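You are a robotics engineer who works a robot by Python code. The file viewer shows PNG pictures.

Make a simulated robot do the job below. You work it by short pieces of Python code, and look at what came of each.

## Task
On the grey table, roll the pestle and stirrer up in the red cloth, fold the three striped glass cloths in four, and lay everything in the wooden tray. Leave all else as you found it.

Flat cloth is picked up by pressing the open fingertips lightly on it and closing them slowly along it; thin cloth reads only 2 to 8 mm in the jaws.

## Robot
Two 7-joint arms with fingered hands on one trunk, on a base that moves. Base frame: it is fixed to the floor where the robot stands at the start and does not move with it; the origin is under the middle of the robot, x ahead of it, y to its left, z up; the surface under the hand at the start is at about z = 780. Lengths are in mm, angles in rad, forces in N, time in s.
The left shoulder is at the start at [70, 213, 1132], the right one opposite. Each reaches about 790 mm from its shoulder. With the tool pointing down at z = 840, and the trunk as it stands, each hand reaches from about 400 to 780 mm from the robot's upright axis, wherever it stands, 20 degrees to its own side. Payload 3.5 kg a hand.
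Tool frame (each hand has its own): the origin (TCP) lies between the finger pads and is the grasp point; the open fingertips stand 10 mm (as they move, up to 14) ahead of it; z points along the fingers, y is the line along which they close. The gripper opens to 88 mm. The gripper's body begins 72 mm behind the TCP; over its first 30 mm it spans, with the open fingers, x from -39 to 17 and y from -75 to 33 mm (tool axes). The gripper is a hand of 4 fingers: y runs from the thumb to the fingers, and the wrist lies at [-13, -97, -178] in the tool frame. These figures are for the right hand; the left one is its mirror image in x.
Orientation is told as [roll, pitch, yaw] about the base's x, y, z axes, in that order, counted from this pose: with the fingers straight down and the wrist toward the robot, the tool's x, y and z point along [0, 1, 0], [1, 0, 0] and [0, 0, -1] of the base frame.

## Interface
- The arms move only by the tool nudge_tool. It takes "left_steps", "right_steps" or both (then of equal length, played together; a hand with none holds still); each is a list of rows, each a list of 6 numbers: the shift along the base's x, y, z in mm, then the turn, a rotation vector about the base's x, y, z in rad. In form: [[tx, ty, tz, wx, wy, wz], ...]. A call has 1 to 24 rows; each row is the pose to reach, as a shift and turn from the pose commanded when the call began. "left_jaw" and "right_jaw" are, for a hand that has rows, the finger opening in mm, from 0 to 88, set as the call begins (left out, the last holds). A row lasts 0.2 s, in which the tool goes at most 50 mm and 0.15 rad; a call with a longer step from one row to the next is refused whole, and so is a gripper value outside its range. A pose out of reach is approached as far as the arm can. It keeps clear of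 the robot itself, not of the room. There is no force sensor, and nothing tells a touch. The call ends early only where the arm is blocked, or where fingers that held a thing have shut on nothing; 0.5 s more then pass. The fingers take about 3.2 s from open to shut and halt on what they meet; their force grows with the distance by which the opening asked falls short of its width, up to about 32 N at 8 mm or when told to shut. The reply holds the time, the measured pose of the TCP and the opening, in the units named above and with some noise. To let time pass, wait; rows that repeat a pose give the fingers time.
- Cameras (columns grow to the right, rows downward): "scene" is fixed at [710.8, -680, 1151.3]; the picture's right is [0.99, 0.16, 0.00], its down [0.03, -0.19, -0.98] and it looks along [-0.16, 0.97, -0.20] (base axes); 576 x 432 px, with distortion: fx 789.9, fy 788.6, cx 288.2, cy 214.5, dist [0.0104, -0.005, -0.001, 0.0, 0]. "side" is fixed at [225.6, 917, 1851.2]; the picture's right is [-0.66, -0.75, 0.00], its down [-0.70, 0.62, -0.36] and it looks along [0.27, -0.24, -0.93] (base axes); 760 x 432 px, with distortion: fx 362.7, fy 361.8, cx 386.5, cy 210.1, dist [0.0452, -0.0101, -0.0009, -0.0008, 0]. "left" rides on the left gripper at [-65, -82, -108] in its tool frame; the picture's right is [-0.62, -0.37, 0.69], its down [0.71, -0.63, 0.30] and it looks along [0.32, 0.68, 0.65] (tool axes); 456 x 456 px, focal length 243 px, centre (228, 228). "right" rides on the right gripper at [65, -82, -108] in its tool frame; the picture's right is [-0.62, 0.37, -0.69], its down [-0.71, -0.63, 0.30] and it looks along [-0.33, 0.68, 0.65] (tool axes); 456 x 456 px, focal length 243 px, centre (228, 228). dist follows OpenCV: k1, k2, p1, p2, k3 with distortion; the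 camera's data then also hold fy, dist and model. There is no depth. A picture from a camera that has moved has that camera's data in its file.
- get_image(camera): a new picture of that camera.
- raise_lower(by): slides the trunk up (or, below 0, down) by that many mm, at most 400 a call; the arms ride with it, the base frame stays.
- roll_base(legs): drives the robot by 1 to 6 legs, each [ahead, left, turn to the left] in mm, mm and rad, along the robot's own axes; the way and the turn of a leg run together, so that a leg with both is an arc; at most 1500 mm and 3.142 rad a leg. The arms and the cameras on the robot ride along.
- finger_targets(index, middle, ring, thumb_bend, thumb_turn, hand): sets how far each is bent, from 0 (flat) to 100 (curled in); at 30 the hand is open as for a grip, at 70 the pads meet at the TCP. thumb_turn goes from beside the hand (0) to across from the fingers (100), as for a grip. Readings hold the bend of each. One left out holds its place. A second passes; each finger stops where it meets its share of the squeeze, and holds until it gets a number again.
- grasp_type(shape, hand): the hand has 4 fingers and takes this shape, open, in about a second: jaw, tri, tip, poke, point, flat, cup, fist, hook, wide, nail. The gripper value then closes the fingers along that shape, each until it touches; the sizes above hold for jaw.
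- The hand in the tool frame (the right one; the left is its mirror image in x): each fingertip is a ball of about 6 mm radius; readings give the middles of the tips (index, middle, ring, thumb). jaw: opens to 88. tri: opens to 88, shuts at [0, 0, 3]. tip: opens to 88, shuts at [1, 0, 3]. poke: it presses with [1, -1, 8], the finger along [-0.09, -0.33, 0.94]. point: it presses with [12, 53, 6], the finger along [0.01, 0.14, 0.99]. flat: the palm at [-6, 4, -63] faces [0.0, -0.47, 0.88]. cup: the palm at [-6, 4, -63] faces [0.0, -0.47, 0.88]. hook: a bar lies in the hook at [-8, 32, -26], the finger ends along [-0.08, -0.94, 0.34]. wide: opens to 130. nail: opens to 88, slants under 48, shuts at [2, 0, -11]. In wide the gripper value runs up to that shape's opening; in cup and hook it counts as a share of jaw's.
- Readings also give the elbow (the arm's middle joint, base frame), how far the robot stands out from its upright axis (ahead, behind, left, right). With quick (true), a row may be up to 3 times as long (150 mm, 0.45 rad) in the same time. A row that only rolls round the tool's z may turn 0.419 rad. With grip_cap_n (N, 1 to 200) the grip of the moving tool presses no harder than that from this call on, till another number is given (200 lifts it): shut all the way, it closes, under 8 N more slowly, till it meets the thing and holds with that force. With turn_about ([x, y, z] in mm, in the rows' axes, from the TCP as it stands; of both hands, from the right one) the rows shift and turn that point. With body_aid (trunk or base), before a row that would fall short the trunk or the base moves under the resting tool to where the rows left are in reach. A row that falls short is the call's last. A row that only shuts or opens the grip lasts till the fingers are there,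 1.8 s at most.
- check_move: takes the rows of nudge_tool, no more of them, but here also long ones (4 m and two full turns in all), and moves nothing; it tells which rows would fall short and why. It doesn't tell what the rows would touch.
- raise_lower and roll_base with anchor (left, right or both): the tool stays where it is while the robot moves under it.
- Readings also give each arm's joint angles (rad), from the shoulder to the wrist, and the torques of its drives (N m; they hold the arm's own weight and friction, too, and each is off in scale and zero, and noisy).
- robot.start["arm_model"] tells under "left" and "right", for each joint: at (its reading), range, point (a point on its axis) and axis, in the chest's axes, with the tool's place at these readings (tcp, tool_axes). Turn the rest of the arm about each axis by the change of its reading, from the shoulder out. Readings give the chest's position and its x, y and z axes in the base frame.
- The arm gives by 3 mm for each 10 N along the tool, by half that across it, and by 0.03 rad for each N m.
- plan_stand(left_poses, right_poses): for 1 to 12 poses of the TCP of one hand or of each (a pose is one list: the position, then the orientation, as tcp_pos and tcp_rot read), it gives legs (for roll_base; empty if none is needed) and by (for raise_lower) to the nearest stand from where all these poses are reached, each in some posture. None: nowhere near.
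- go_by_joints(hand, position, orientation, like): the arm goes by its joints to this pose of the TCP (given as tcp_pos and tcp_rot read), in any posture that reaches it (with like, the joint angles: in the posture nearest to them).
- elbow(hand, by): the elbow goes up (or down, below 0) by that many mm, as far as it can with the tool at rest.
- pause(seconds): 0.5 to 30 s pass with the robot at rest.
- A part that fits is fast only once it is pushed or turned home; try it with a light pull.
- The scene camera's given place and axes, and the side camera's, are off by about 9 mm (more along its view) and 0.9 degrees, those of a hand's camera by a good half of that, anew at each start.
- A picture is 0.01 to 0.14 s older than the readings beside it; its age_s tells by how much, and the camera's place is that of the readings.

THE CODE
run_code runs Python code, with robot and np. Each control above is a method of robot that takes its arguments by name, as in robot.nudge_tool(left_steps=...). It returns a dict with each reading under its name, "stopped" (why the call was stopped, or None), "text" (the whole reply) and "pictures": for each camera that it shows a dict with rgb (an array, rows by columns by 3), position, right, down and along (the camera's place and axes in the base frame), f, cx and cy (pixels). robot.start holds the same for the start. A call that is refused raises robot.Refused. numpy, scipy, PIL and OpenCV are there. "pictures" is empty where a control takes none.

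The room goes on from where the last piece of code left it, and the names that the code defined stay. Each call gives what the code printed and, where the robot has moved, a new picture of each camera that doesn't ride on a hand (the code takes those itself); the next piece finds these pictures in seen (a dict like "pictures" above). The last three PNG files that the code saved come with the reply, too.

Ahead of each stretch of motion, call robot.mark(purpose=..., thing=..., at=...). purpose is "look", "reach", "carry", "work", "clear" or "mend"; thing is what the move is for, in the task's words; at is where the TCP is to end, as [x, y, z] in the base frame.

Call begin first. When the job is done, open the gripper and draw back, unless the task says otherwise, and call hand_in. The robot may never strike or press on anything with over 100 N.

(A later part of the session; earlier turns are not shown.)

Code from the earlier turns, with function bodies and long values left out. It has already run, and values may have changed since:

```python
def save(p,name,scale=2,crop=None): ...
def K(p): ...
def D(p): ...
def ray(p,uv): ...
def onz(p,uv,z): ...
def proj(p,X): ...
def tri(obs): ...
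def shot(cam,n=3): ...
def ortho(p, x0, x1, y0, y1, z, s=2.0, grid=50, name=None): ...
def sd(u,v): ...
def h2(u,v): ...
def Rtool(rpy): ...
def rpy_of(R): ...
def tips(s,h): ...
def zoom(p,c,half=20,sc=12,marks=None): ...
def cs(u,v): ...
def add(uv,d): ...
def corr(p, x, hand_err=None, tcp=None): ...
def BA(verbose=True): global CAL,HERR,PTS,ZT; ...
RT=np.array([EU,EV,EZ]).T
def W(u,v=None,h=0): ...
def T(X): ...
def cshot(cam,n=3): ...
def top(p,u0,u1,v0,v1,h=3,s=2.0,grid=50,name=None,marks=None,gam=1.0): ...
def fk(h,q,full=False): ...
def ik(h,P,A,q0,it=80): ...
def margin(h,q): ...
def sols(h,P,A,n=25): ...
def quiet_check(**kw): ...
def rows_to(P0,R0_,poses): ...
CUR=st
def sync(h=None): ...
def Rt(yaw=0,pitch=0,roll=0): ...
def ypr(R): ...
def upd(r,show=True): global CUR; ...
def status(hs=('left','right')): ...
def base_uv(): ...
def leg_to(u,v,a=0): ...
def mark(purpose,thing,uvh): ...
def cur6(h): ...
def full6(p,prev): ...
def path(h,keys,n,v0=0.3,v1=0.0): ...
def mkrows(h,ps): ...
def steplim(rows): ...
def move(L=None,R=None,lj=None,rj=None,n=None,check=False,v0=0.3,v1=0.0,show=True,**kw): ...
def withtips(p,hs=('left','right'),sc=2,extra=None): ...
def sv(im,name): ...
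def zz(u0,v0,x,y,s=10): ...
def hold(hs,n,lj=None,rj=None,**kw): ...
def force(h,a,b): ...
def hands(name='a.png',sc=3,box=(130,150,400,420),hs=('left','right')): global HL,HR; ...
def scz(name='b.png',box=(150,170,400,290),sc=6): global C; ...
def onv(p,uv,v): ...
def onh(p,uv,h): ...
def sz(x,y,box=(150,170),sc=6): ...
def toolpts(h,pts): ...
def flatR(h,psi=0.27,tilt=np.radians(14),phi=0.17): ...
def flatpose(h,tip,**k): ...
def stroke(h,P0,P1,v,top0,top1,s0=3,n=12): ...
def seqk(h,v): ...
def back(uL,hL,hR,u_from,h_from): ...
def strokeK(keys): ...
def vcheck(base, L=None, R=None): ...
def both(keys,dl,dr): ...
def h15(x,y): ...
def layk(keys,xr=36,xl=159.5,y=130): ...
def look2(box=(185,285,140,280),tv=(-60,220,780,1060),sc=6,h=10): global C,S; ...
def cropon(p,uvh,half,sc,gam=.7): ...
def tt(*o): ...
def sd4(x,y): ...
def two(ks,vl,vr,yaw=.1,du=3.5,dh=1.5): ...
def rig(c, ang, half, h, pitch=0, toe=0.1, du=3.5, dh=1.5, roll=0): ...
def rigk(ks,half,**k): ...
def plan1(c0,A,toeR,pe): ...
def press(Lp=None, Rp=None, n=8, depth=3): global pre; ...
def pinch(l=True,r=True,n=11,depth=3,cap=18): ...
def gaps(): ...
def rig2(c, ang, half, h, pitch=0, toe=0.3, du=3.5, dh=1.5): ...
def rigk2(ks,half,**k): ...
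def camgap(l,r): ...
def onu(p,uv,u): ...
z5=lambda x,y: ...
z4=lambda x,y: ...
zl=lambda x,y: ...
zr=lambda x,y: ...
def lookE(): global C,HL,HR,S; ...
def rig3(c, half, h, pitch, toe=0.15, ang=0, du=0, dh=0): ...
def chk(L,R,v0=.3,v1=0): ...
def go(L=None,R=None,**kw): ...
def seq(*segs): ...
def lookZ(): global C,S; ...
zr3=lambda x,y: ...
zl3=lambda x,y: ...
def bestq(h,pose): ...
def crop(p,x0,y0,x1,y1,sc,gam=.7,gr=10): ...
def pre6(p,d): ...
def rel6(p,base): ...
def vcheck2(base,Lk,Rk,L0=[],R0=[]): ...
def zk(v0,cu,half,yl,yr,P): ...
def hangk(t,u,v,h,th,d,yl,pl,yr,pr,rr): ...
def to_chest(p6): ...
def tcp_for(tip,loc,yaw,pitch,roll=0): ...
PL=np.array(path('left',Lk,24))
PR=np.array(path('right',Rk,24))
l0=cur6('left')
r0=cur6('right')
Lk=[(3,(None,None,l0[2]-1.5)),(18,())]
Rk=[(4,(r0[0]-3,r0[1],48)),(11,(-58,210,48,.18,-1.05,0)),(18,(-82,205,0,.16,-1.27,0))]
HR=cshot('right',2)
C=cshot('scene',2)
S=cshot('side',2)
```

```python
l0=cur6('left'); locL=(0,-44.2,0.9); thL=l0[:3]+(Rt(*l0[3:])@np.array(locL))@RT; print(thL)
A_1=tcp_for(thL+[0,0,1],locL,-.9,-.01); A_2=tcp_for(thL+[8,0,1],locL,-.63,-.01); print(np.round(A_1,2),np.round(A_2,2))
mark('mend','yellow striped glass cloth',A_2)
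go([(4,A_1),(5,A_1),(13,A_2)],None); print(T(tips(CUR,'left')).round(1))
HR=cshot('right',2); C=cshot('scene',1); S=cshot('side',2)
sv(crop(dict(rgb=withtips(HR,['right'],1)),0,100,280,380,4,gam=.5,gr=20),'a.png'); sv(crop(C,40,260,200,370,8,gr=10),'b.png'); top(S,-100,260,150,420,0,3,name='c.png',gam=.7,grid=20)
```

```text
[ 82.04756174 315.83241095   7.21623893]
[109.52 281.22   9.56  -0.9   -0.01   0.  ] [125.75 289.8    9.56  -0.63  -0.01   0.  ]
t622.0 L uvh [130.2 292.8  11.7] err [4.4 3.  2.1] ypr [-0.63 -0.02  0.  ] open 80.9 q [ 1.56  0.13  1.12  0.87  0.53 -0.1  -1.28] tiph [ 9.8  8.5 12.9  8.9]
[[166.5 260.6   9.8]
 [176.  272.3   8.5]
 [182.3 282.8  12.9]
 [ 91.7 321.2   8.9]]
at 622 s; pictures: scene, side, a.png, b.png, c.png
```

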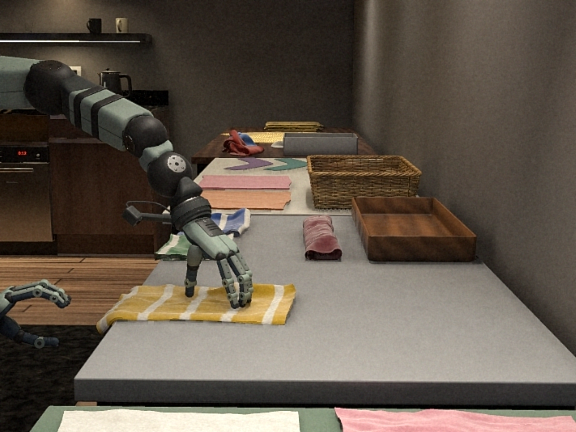

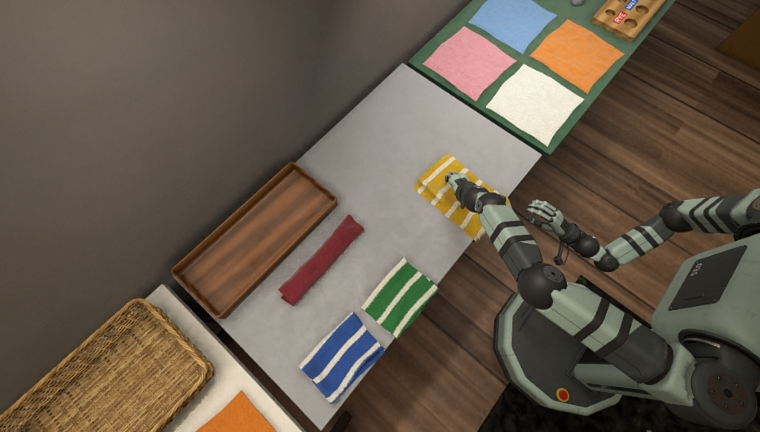

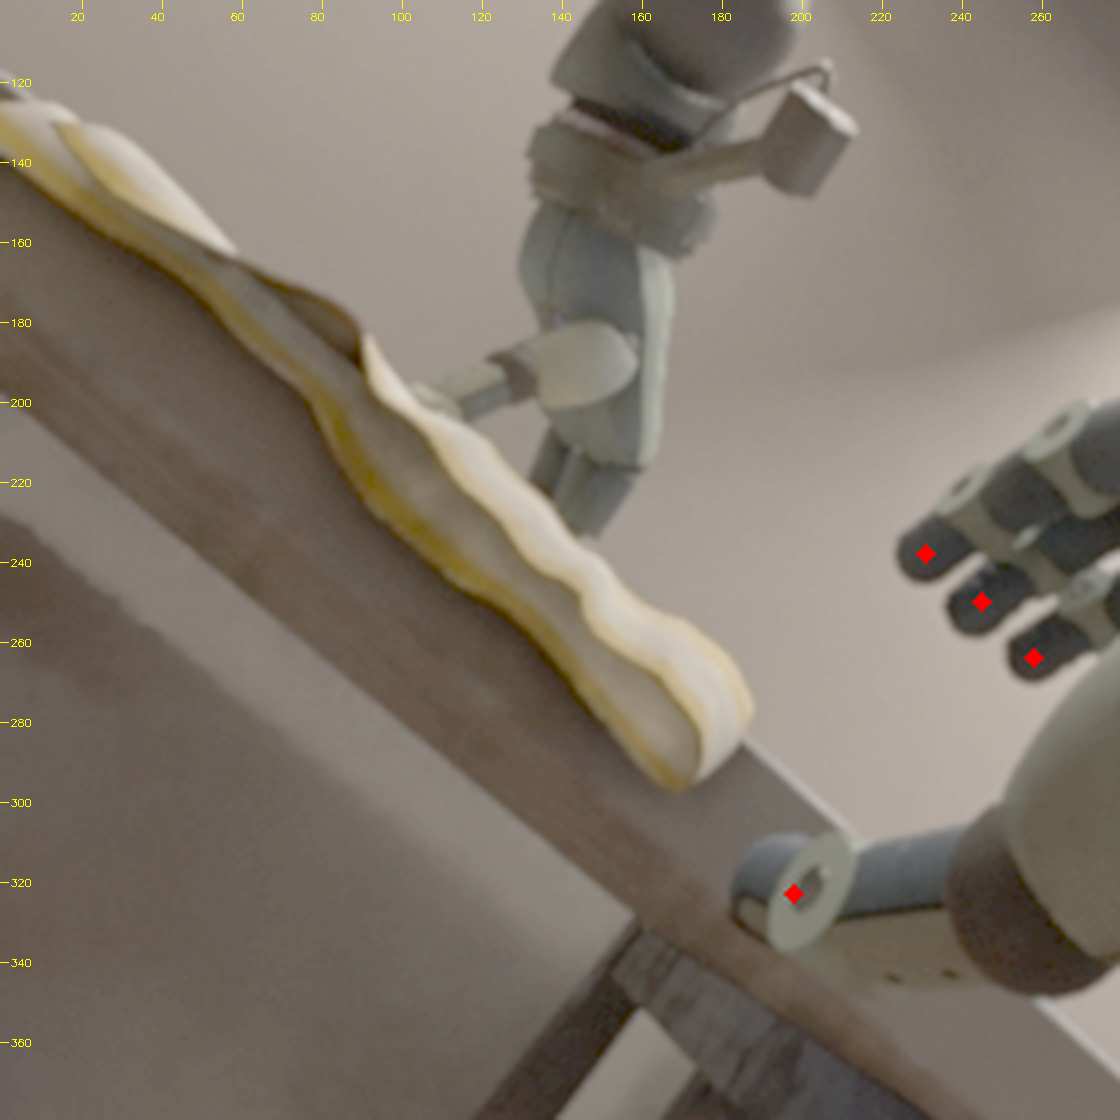

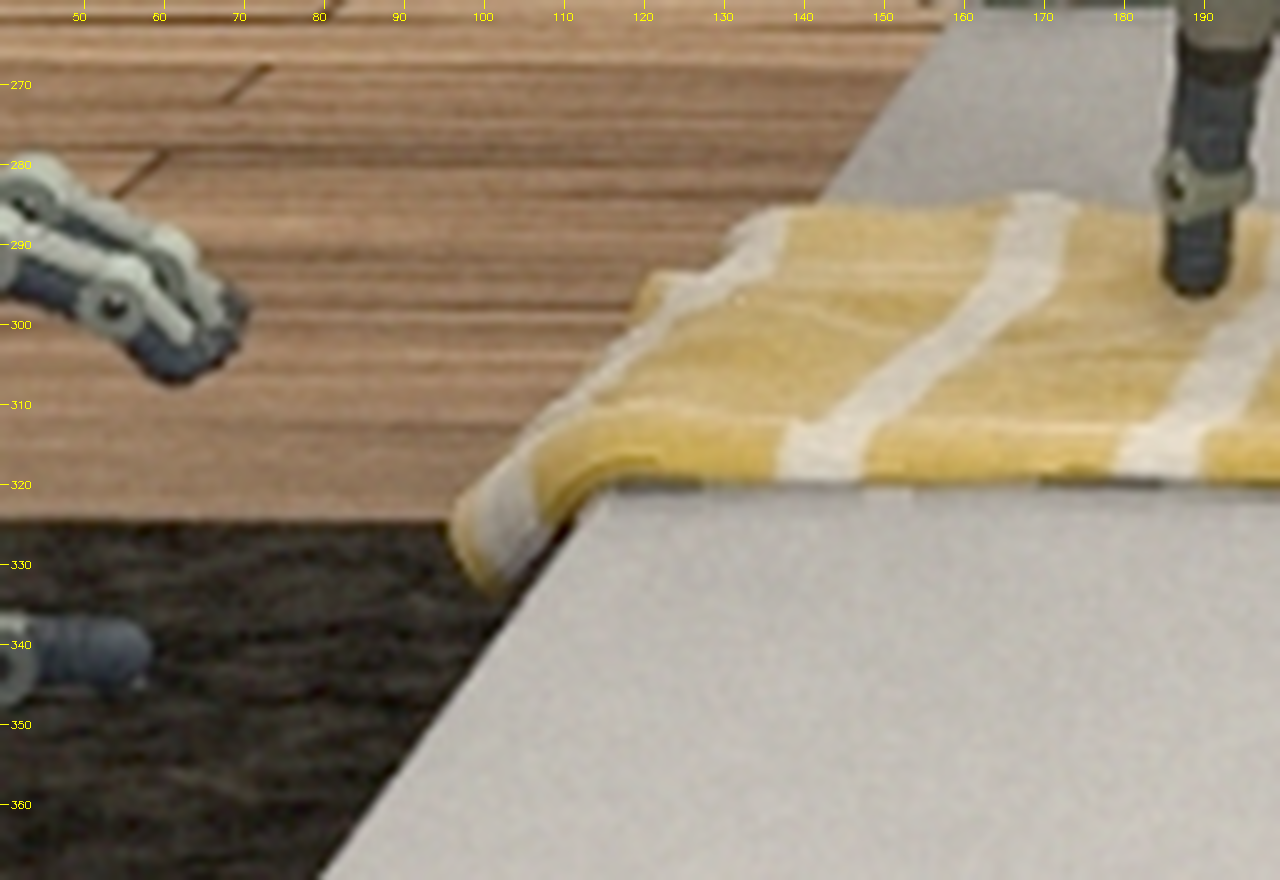

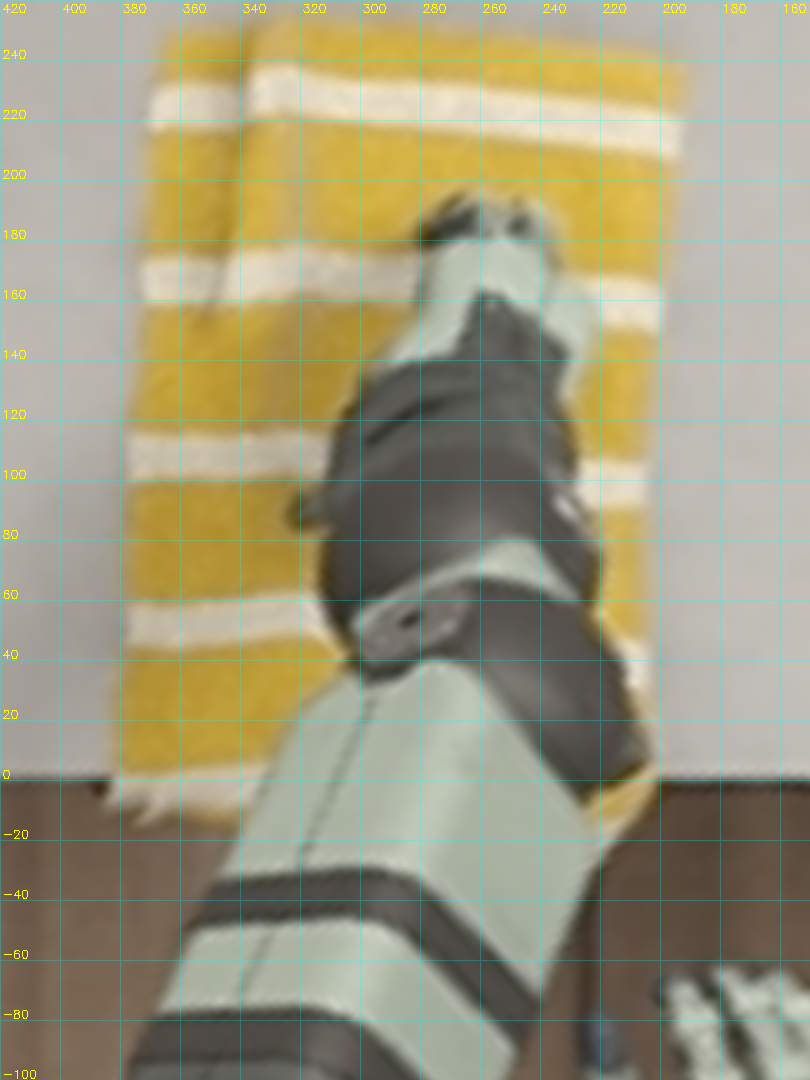

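```python
print(tt((HR,(168,296)),(C,(101,333))),tt((HR,(174,280)),(C,(96,324))),tt((HR,(186,280)),(C,(107,325))))
for px in [(155,283),(140,263),(120,248)]: print([onu(HR,px,u) for u in (-14,-18,-22)])
print(onu(HR,(186,286),0),onu(HR,(215,309),0),onu(HR,(150,312),0))
```

```text
(array([-20.7, 210.6, -22.1]), [3.1, 3.1]) (array([-28.4, 216.3, -11.1]), [3.3, 3.3]) (array([-10.2, 204.2,  -4.6]), [0.3, 0.3])
[array([-14. , 223.2, -23.1]), array([-18. , 223.7, -23.6]), array([-22. , 224.2, -24.1])]
[array([-14. , 242.6, -19. ]), array([-18. , 242.7, -19.6]), array([-22. , 242.8, -20.2])]
[array([-14. , 261.5, -20.2]), array([-18. , 261.2, -20.8]), array([-22. , 261. , -21.4])]
[  0.  198.7  -6.1] [  0.  163.5  -4.5] [  0.  208.8 -41. ]
at 622 s; pictures: none, as the robot has not moved
```

```python
mark('reach','yellow striped glass cloth',(-5,222,0))
go(None,[(6,(-35,218,-1)),(12,(-6,222,-0.5))]); print(T(tips(CUR,'right')).round(1))
HR=cshot('right',2); C=cshot('scene',1)
sv(crop(dict(rgb=withtips(HR,['right'],1)),100,180,300,380,5,gam=.5,gr=20),'a.png'); sv(crop(C,60,270,160,370,9,gr=10),'b.png')
```

```text
t625.2 R uvh [ -4.9 220.3  -3. ] err [ 1.1 -1.7 -2.5] ypr [ 0.15 -1.27  0.  ] open 50.1 q [ 0.32  0.26  1.84  1.27 -1.21 -0.2  -2.55] tiph [ 25.4  26.2  25.7 -34. ]
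[[  7.7 227.2  25.4]
 [  8.2 213.5  26.2]
 [  8.3 199.4  25.7]
 [-11.9 218.4 -34. ]]
at 627 s; pictures: scene, side, a.png, b.png
```

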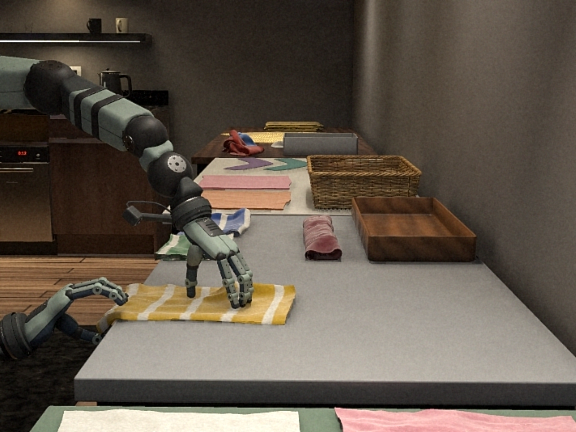

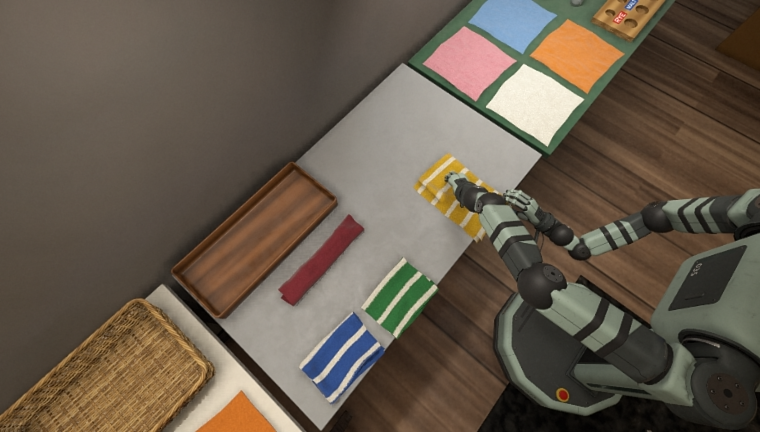

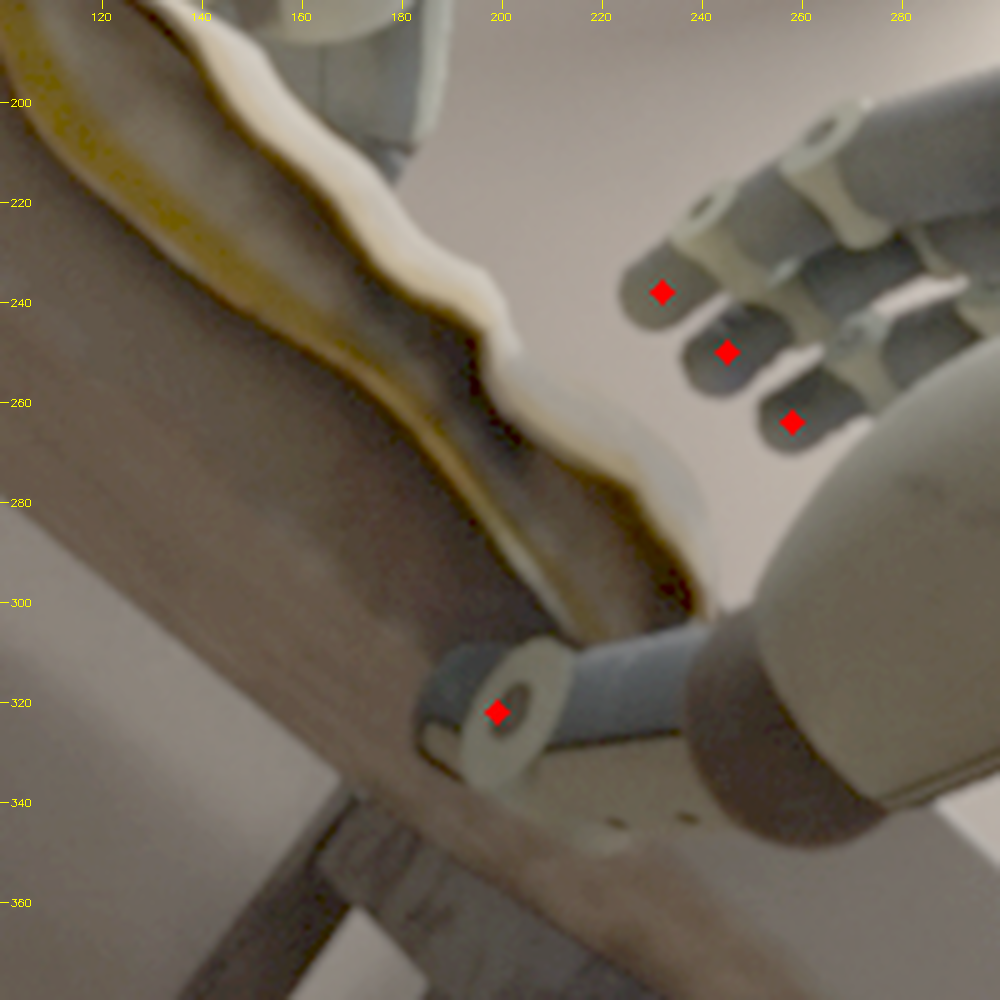

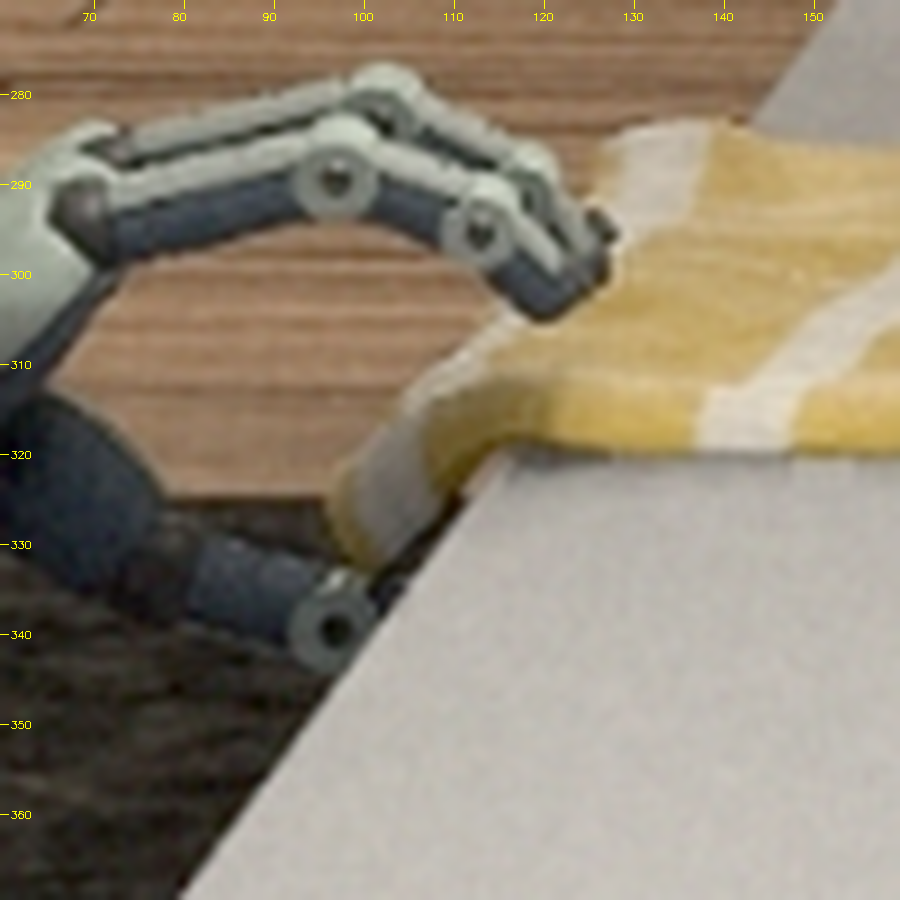

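```python
go(None,[(4,(-9,222,4)),(9,(-14,222,8)),(12,())],rj=0,grip_cap_n=15); gaps(); print(T(tips(CUR,'right')).round(1))
HR=cshot('right',2); C=cshot('scene',1); S=cshot('side',2)
sv(crop(dict(rgb=withtips(HR,['right'],1)),0,60,300,360,3.5,gam=.5,gr=20),'a.png'); sv(crop(C,60,270,160,370,9,gr=10),'b.png'); top(S,-100,260,150,420,4,3,name='c.png',gam=.7,grid=20)
```

```text
t635.0 R uvh [-12.5 220.3   5.6] err [ 1.5 -1.7 -2.4] ypr [ 0.15 -1.27  0.  ] open 0.0 q [ 0.32  0.29  1.82  1.35 -1.22 -0.17 -2.59] tiph [ 8.2  7.5  6.3 -1.8]
left [[-4.7, 48.2, 2.7], [9.6, 47.5, 3.4], [22.6, 48.0, -0.3], [0.7, -48.7, 2.2]] gap [97.1 96.6]
right [[4.9, 3.9, 3.9], [-10.0, 3.2, 3.8], [-22.8, 0.8, 0.0], [-1.3, -6.6, 3.7]] gap [12.2 13.1]
[[ -8.5 225.9   8.2]
 [ -6.5 211.2   7.5]
 [ -8.7 197.9   6.3]
 [-10.8 219.3  -1.8]]
at 635 s; pictures: scene, side, a.png, b.png, c.png
```

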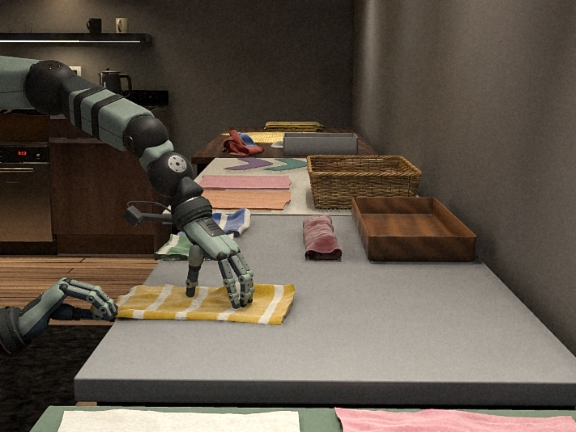

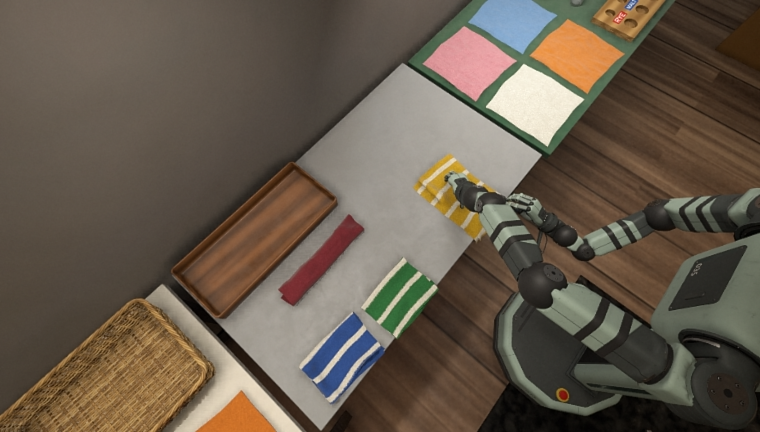

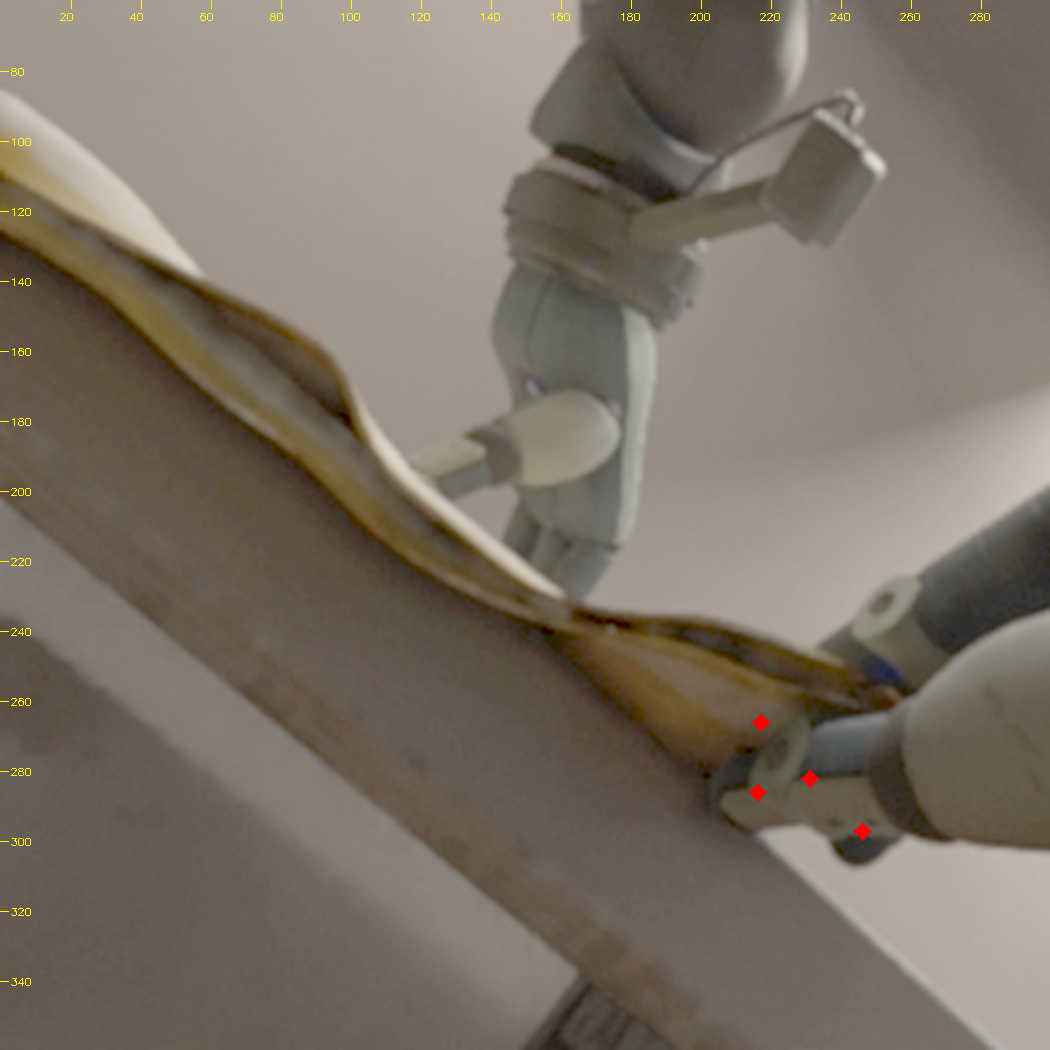

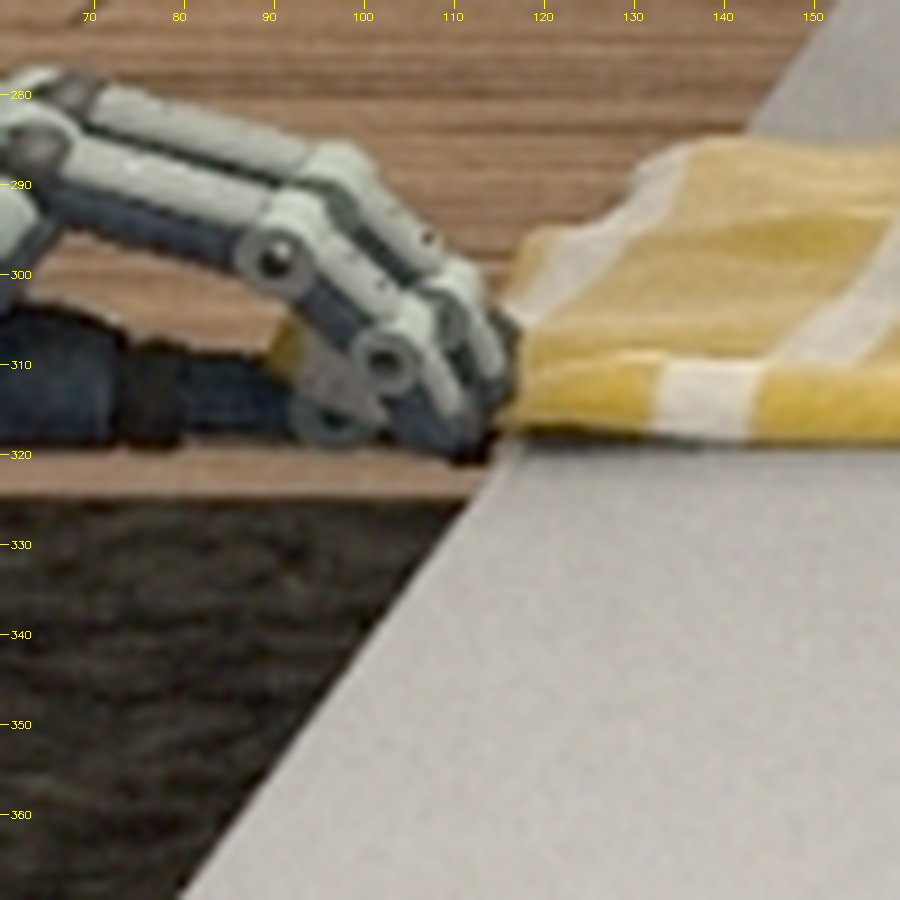

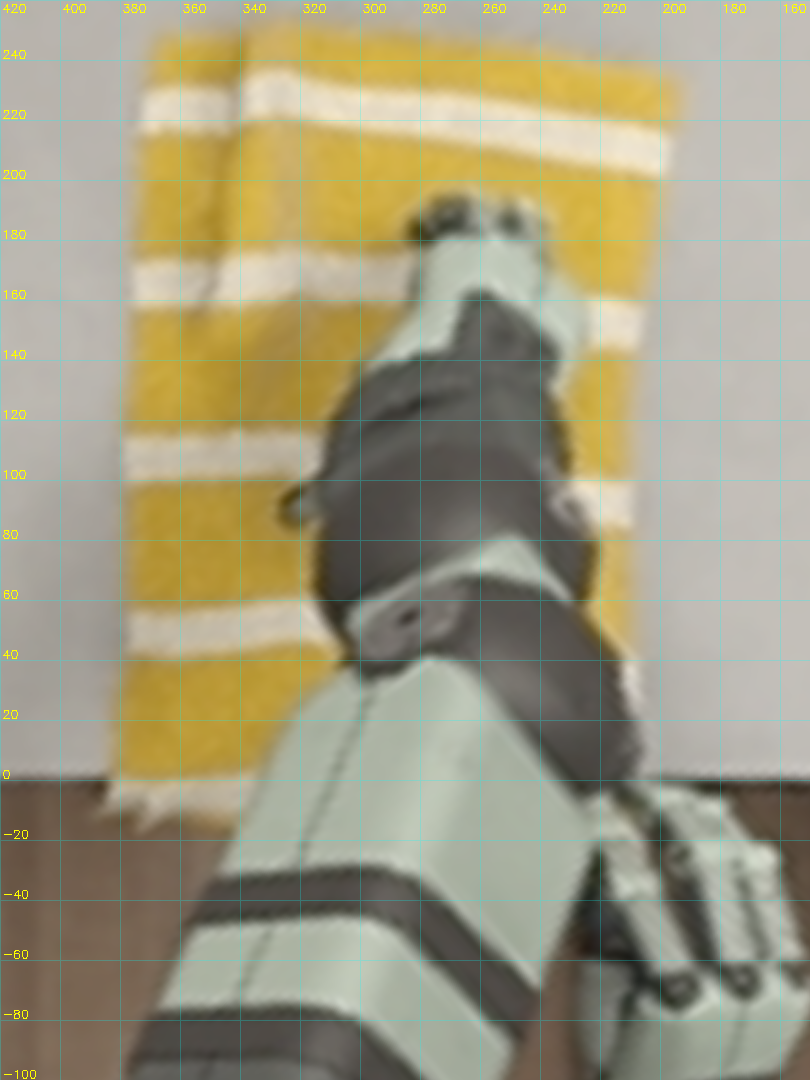

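```python
l0=cur6('left')
mark('reach','yellow striped glass cloth',(-10,360,0))
go([(5,(l0[0]-15,l0[1]))],[(5,(-27,222,13))],show=False)
l0=cur6('left')
Lk=[(4,(l0[0]-2,l0[1]+2,48)),(13,(15,350,80,-.45,-.65,0)),(19,(-60,368,50,-.28,-1.05,0)),(24,(-82,368,0,-.22,-1.27,0))]
Rk=[(6,(-26,222,24,.18,-1.22,0)),(24,())]
PL=np.array(path('left',Lk,24)); PR=np.array(path('right',Rk,24)); print([camgap(a,b) for a,b in zip(PL,PR)][1::2])
go(Lk,Rk,lj=50); gaps()
HL=cshot('left',3); C=cshot('scene',2); S=cshot('side',3)
sv(crop(dict(rgb=withtips(HL,['left'],1)),176,100,456,380,4,gam=.5,gr=20),'a.png'); sv(crop(C,40,250,200,360,8,gr=10),'b.png'); top(S,-100,260,150,420,4,3,name='c.png',gam=.7,grid=20)
```

```text
[235.2, 244.0, 237.5, 218.6, 194.2, 171.1, 150.7, 127.9, 109.5, 95.6, 90.1, 94.0]
t642.6 L uvh [-80.9 369.2  -2.2] err [ 1.1  1.2 -2.2] ypr [-0.21 -1.27  0.  ] open 49.8 q [ 0.35  0.52  1.49  1.52 -1.49 -0.12 -2.51] tiph [ 26.4  25.7  26.8 -32.3]
t642.6 R uvh [-25.2 221.   21. ] err [ 0.8 -1.  -3. ] ypr [ 0.17 -1.22  0.01] open 0.0 q [ 0.3   0.37  1.81  1.54 -1.18 -0.09 -2.7 ] tiph [23.3 22.7 21.7 13.5]
left [[-4.9, 30.7, 2.3], [9.4, 30.4, 3.8], [22.9, 30.3, -0.3], [-0.1, -30.8, 2.4]] gap [61.7 61.9]
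right [[4.9, 3.9, 3.9], [-10.0, 3.2, 3.8], [-22.8, 0.8, 0.0], [-1.3, -6.6, 3.7]] gap [12.2 13.1]
at 643 s; pictures: scene, side, a.png, b.png, c.png
```

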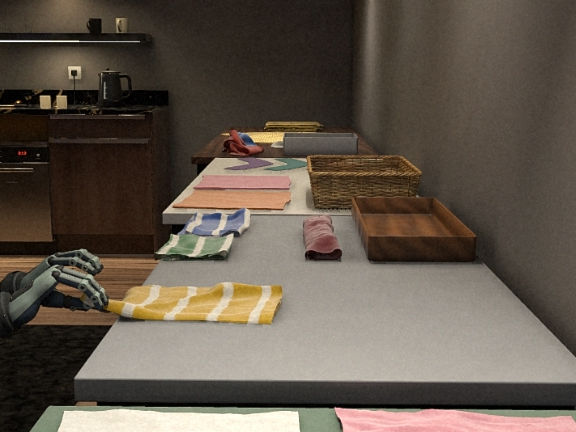

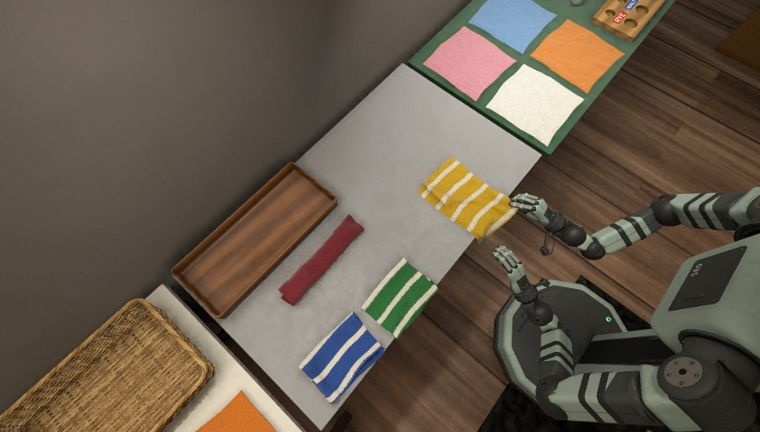

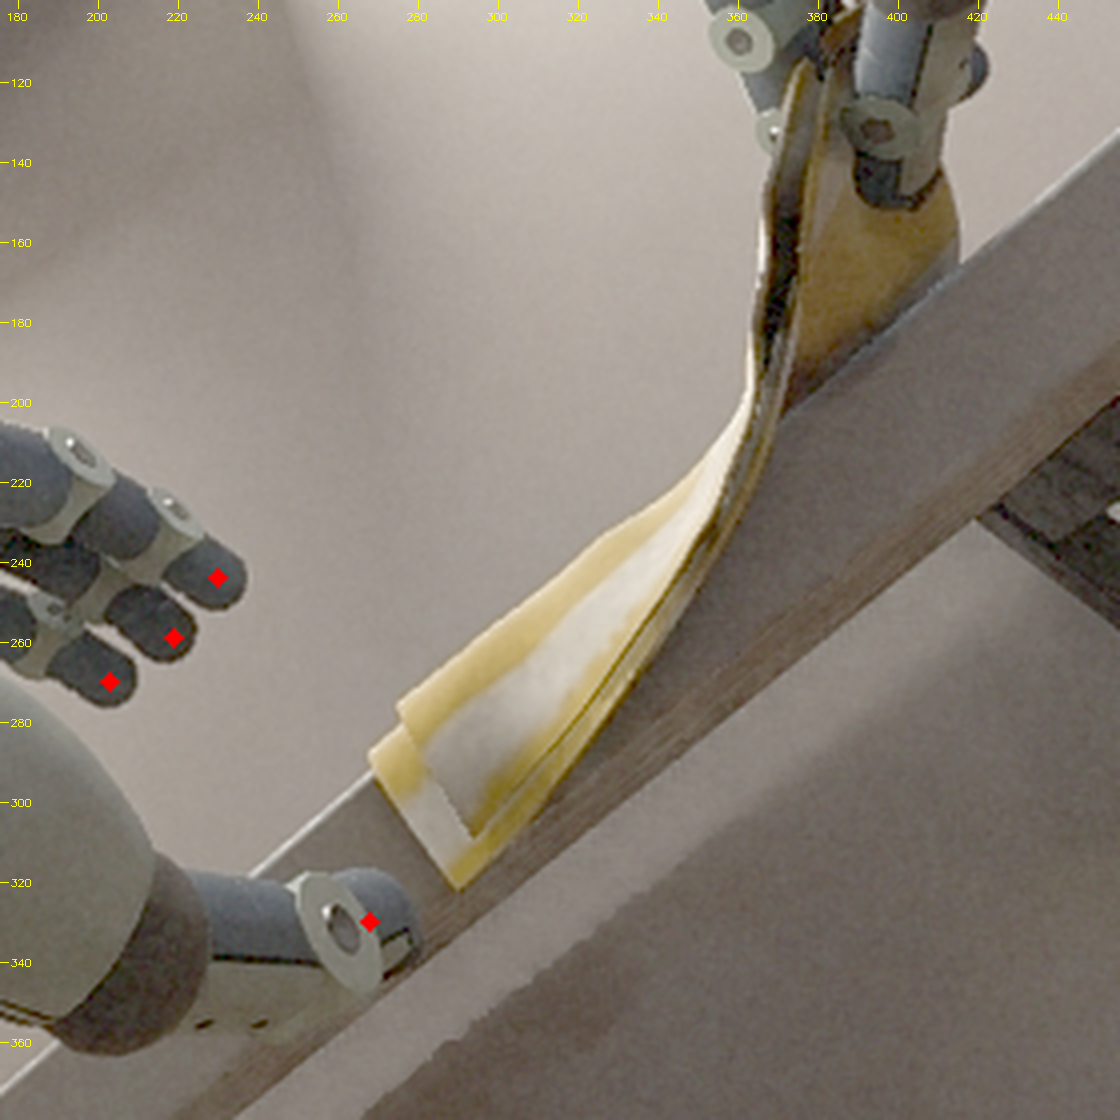

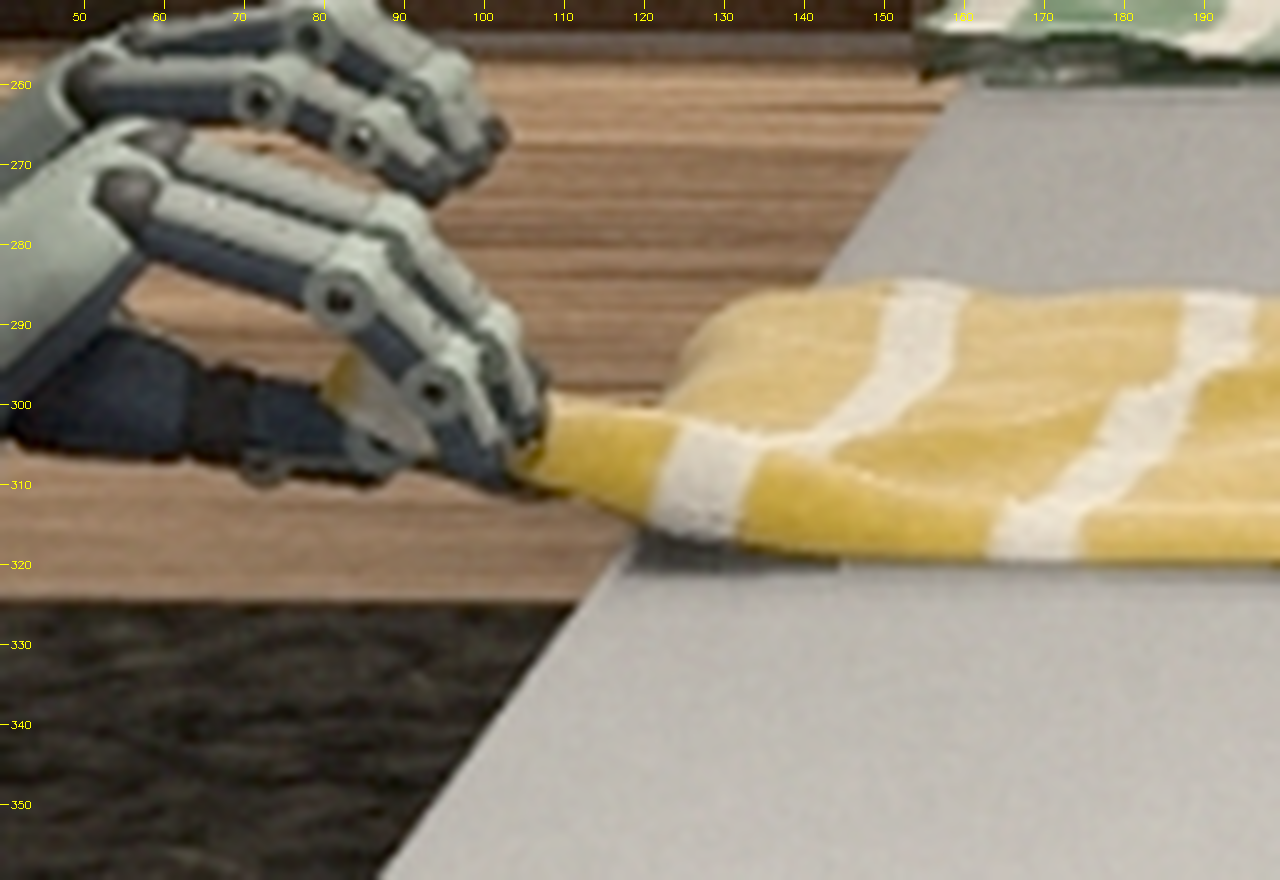

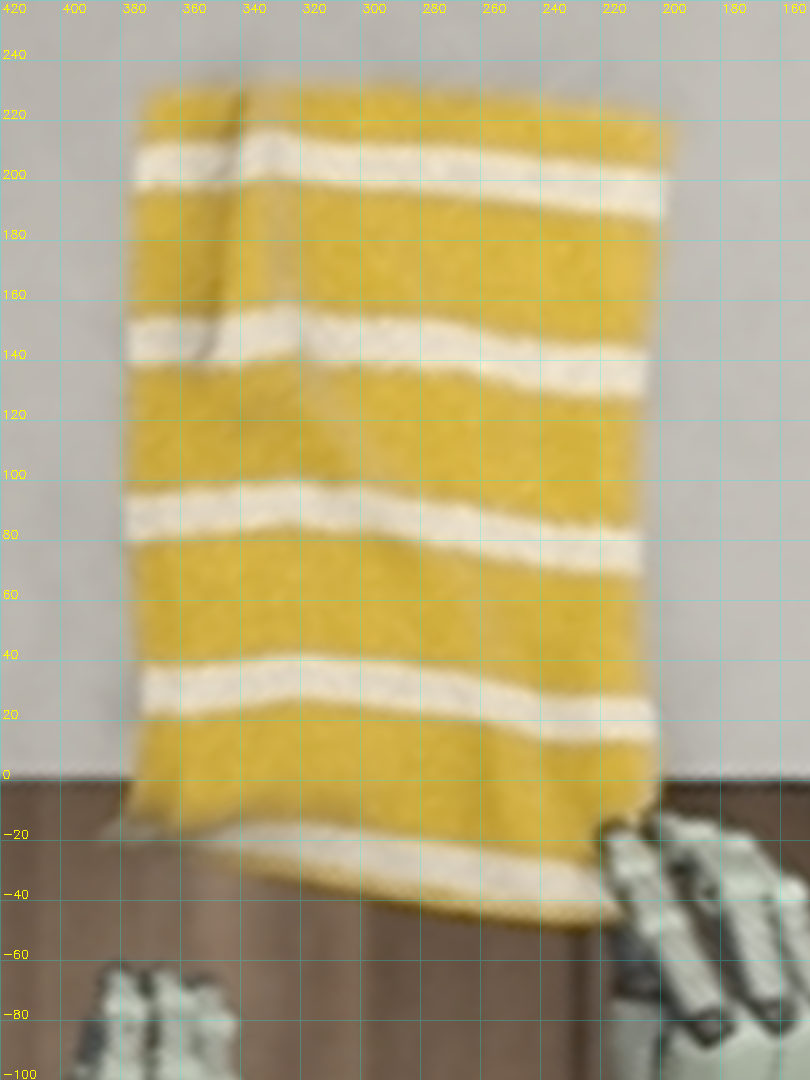

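```python
def sidepx(u,v,h=4): return proj(S,W((u,v,h)))[0]
print(tt((HL,(290,321)),(S,sidepx(-20,386))),tt((HL,(294,309)),(S,sidepx(-21,374))))
for px in [(290,321),(294,309),(303,312),(318,293),(268,290),(275,277)]: print(px,[onu(HL,px,u) for u in (-10,-20)])
print('table',onu(HL,(250,307),0),onu(HL,(300,325),0))
```

```text
(array([-20.3, 371.7, -32.3]), [0.1, 0.1]) (array([-21.4, 362.4, -27.3]), [0.9, 0.9])
(290, 321) [array([-10. , 373.6, -31.7]), array([-20. , 371.7, -32.2])]
(294, 309) [array([-10. , 364.9, -26.8]), array([-20. , 363.4, -27.5])]
(303, 312) [array([-10. , 360.8, -32.7]), array([-20. , 359.5, -33.1])]
(318, 293) [array([-10., 342., -29.]), array([-20. , 341.5, -29.7])]
(268, 290) [array([-10. , 372. ,  -2.1]), array([-20. , 370.2,  -4. ])]
(275, 277) [array([-10. , 360.2,   2.4]), array([-20. , 358.9,   0.2])]
table [  0.  396.7  -1.1] [  0.  371.  -38.3]
at 643 s; pictures: none, as the robot has not moved
```

```python
mark('reach','yellow striped glass cloth',(-3,349,-5))
Lk=[(6,(-40,356,-6,-.2,-1.27,0)),(12,(-3,349,-5.5))]; print(camgap(full6(Lk[-1][1],np.array(Lk[0][1])),cur6('right')))
go(Lk,None,lj=62); print(T(tips(CUR,'left')).round(1))
HL=cshot('left',3); sv(crop(dict(rgb=withtips(HL,['left'],1)),156,180,356,380,5,gam=.5,gr=20),'a.png')
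```

```text
64.6
t645.4 L uvh [ -1.2 349.6  -7.7] err [ 1.8  0.6 -2.2] ypr [-0.17 -1.27 -0.02] open 62.4 q [ 0.36  0.35  1.78  1.27 -1.23 -0.18 -2.44] tiph [ 25.8  26.8  27.6 -45. ]
[[ 11.3 341.6  25.8]
 [ 14.5 355.6  26.8]
 [ 14.1 370.1  27.6]
 [ -9.2 351.2 -45. ]]
at 645 s; pictures: scene, side, a.png
```

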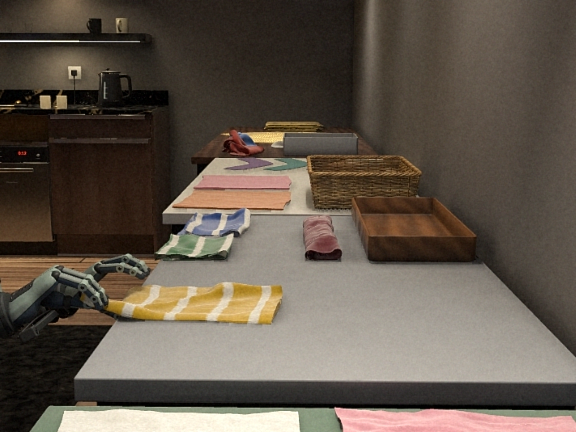

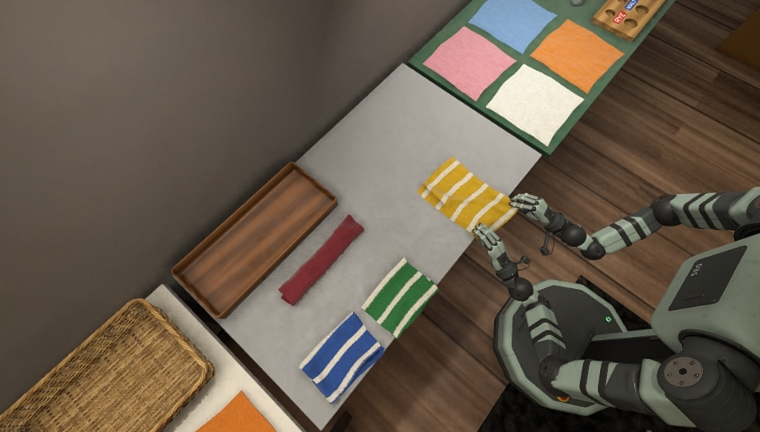

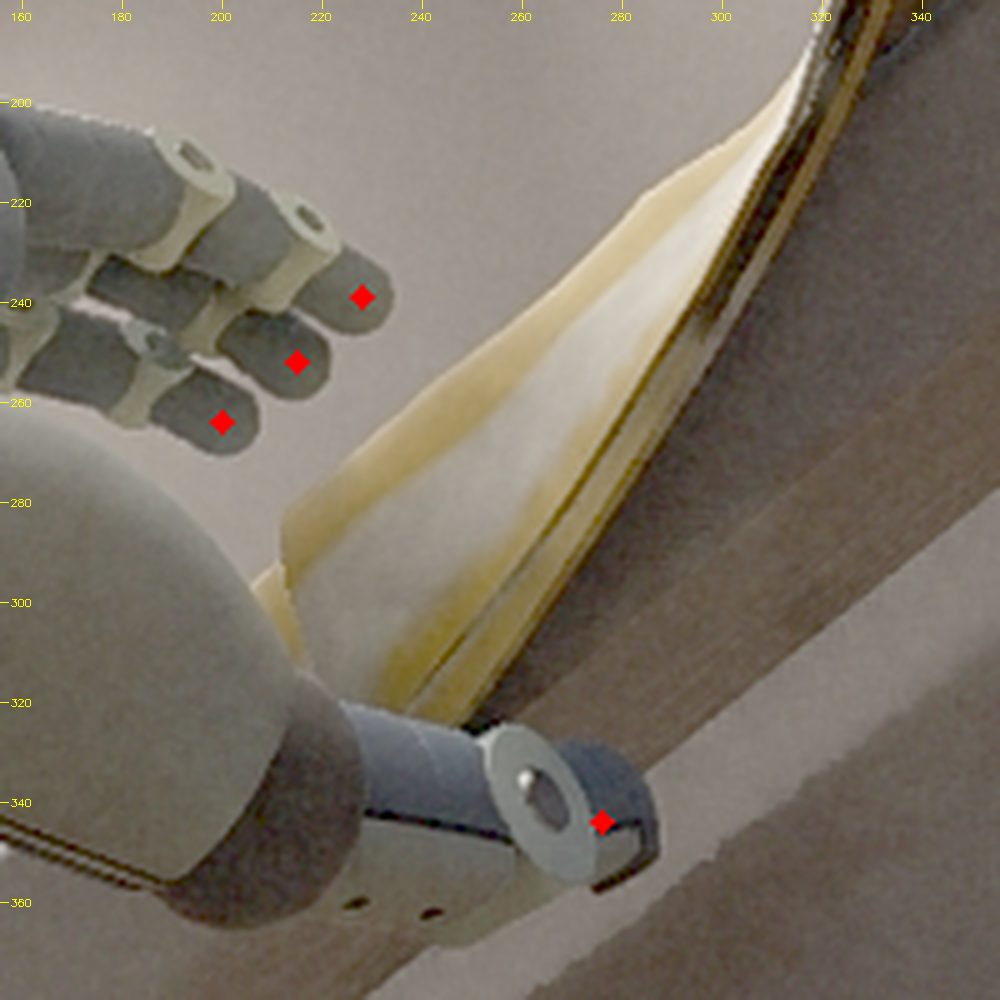

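```python
go([(2,(-8,349,-4)),(6,(-13,349,3)),(11,(-19,349,11)),(14,())],None,lj=0,grip_cap_n=15,v0=1); gaps(); print(T(tips(CUR,'left')).round(1))
HL=cshot('left',3); HR=cshot('right',2); S=cshot('side',3)
sv(np.hstack([crop(dict(rgb=withtips(HL,['left'],1)),156,100,456,380,2.9,gam=.5,gr=20),crop(HR,0,100,300,380,2.9,gam=.5,gr=20)]),'a.png'); top(S,-100,260,150,420,4,3,name='c.png',gam=.7,grid=20)
```

```text
t648.4 L uvh [-17.2 350.    8.1] err [ 1.8  1.  -2.9] ypr [-0.18 -1.27 -0.02] open 0.0 q [ 0.35  0.41  1.74  1.42 -1.25 -0.13 -2.52] tiph [ 9.4  9.1  6.5 -0.1]
left [[-4.5, 2.7, 4.4], [9.2, 2.2, 3.4], [23.1, -1.7, -0.3], [0.1, -7.6, 3.1]] gap [11.4 13.4]
right [[4.9, 3.9, 3.9], [-10.0, 3.2, 3.8], [-22.8, 0.8, 0.0], [-1.3, -6.6, 3.7]] gap [12.2 13.1]
[[-13.2 344.6   9.4]
 [-11.6 358.2   9.1]
 [-13.6 372.8   6.5]
 [-16.5 349.9  -0.1]]
at 649 s; pictures: scene, side, a.png, c.png
```

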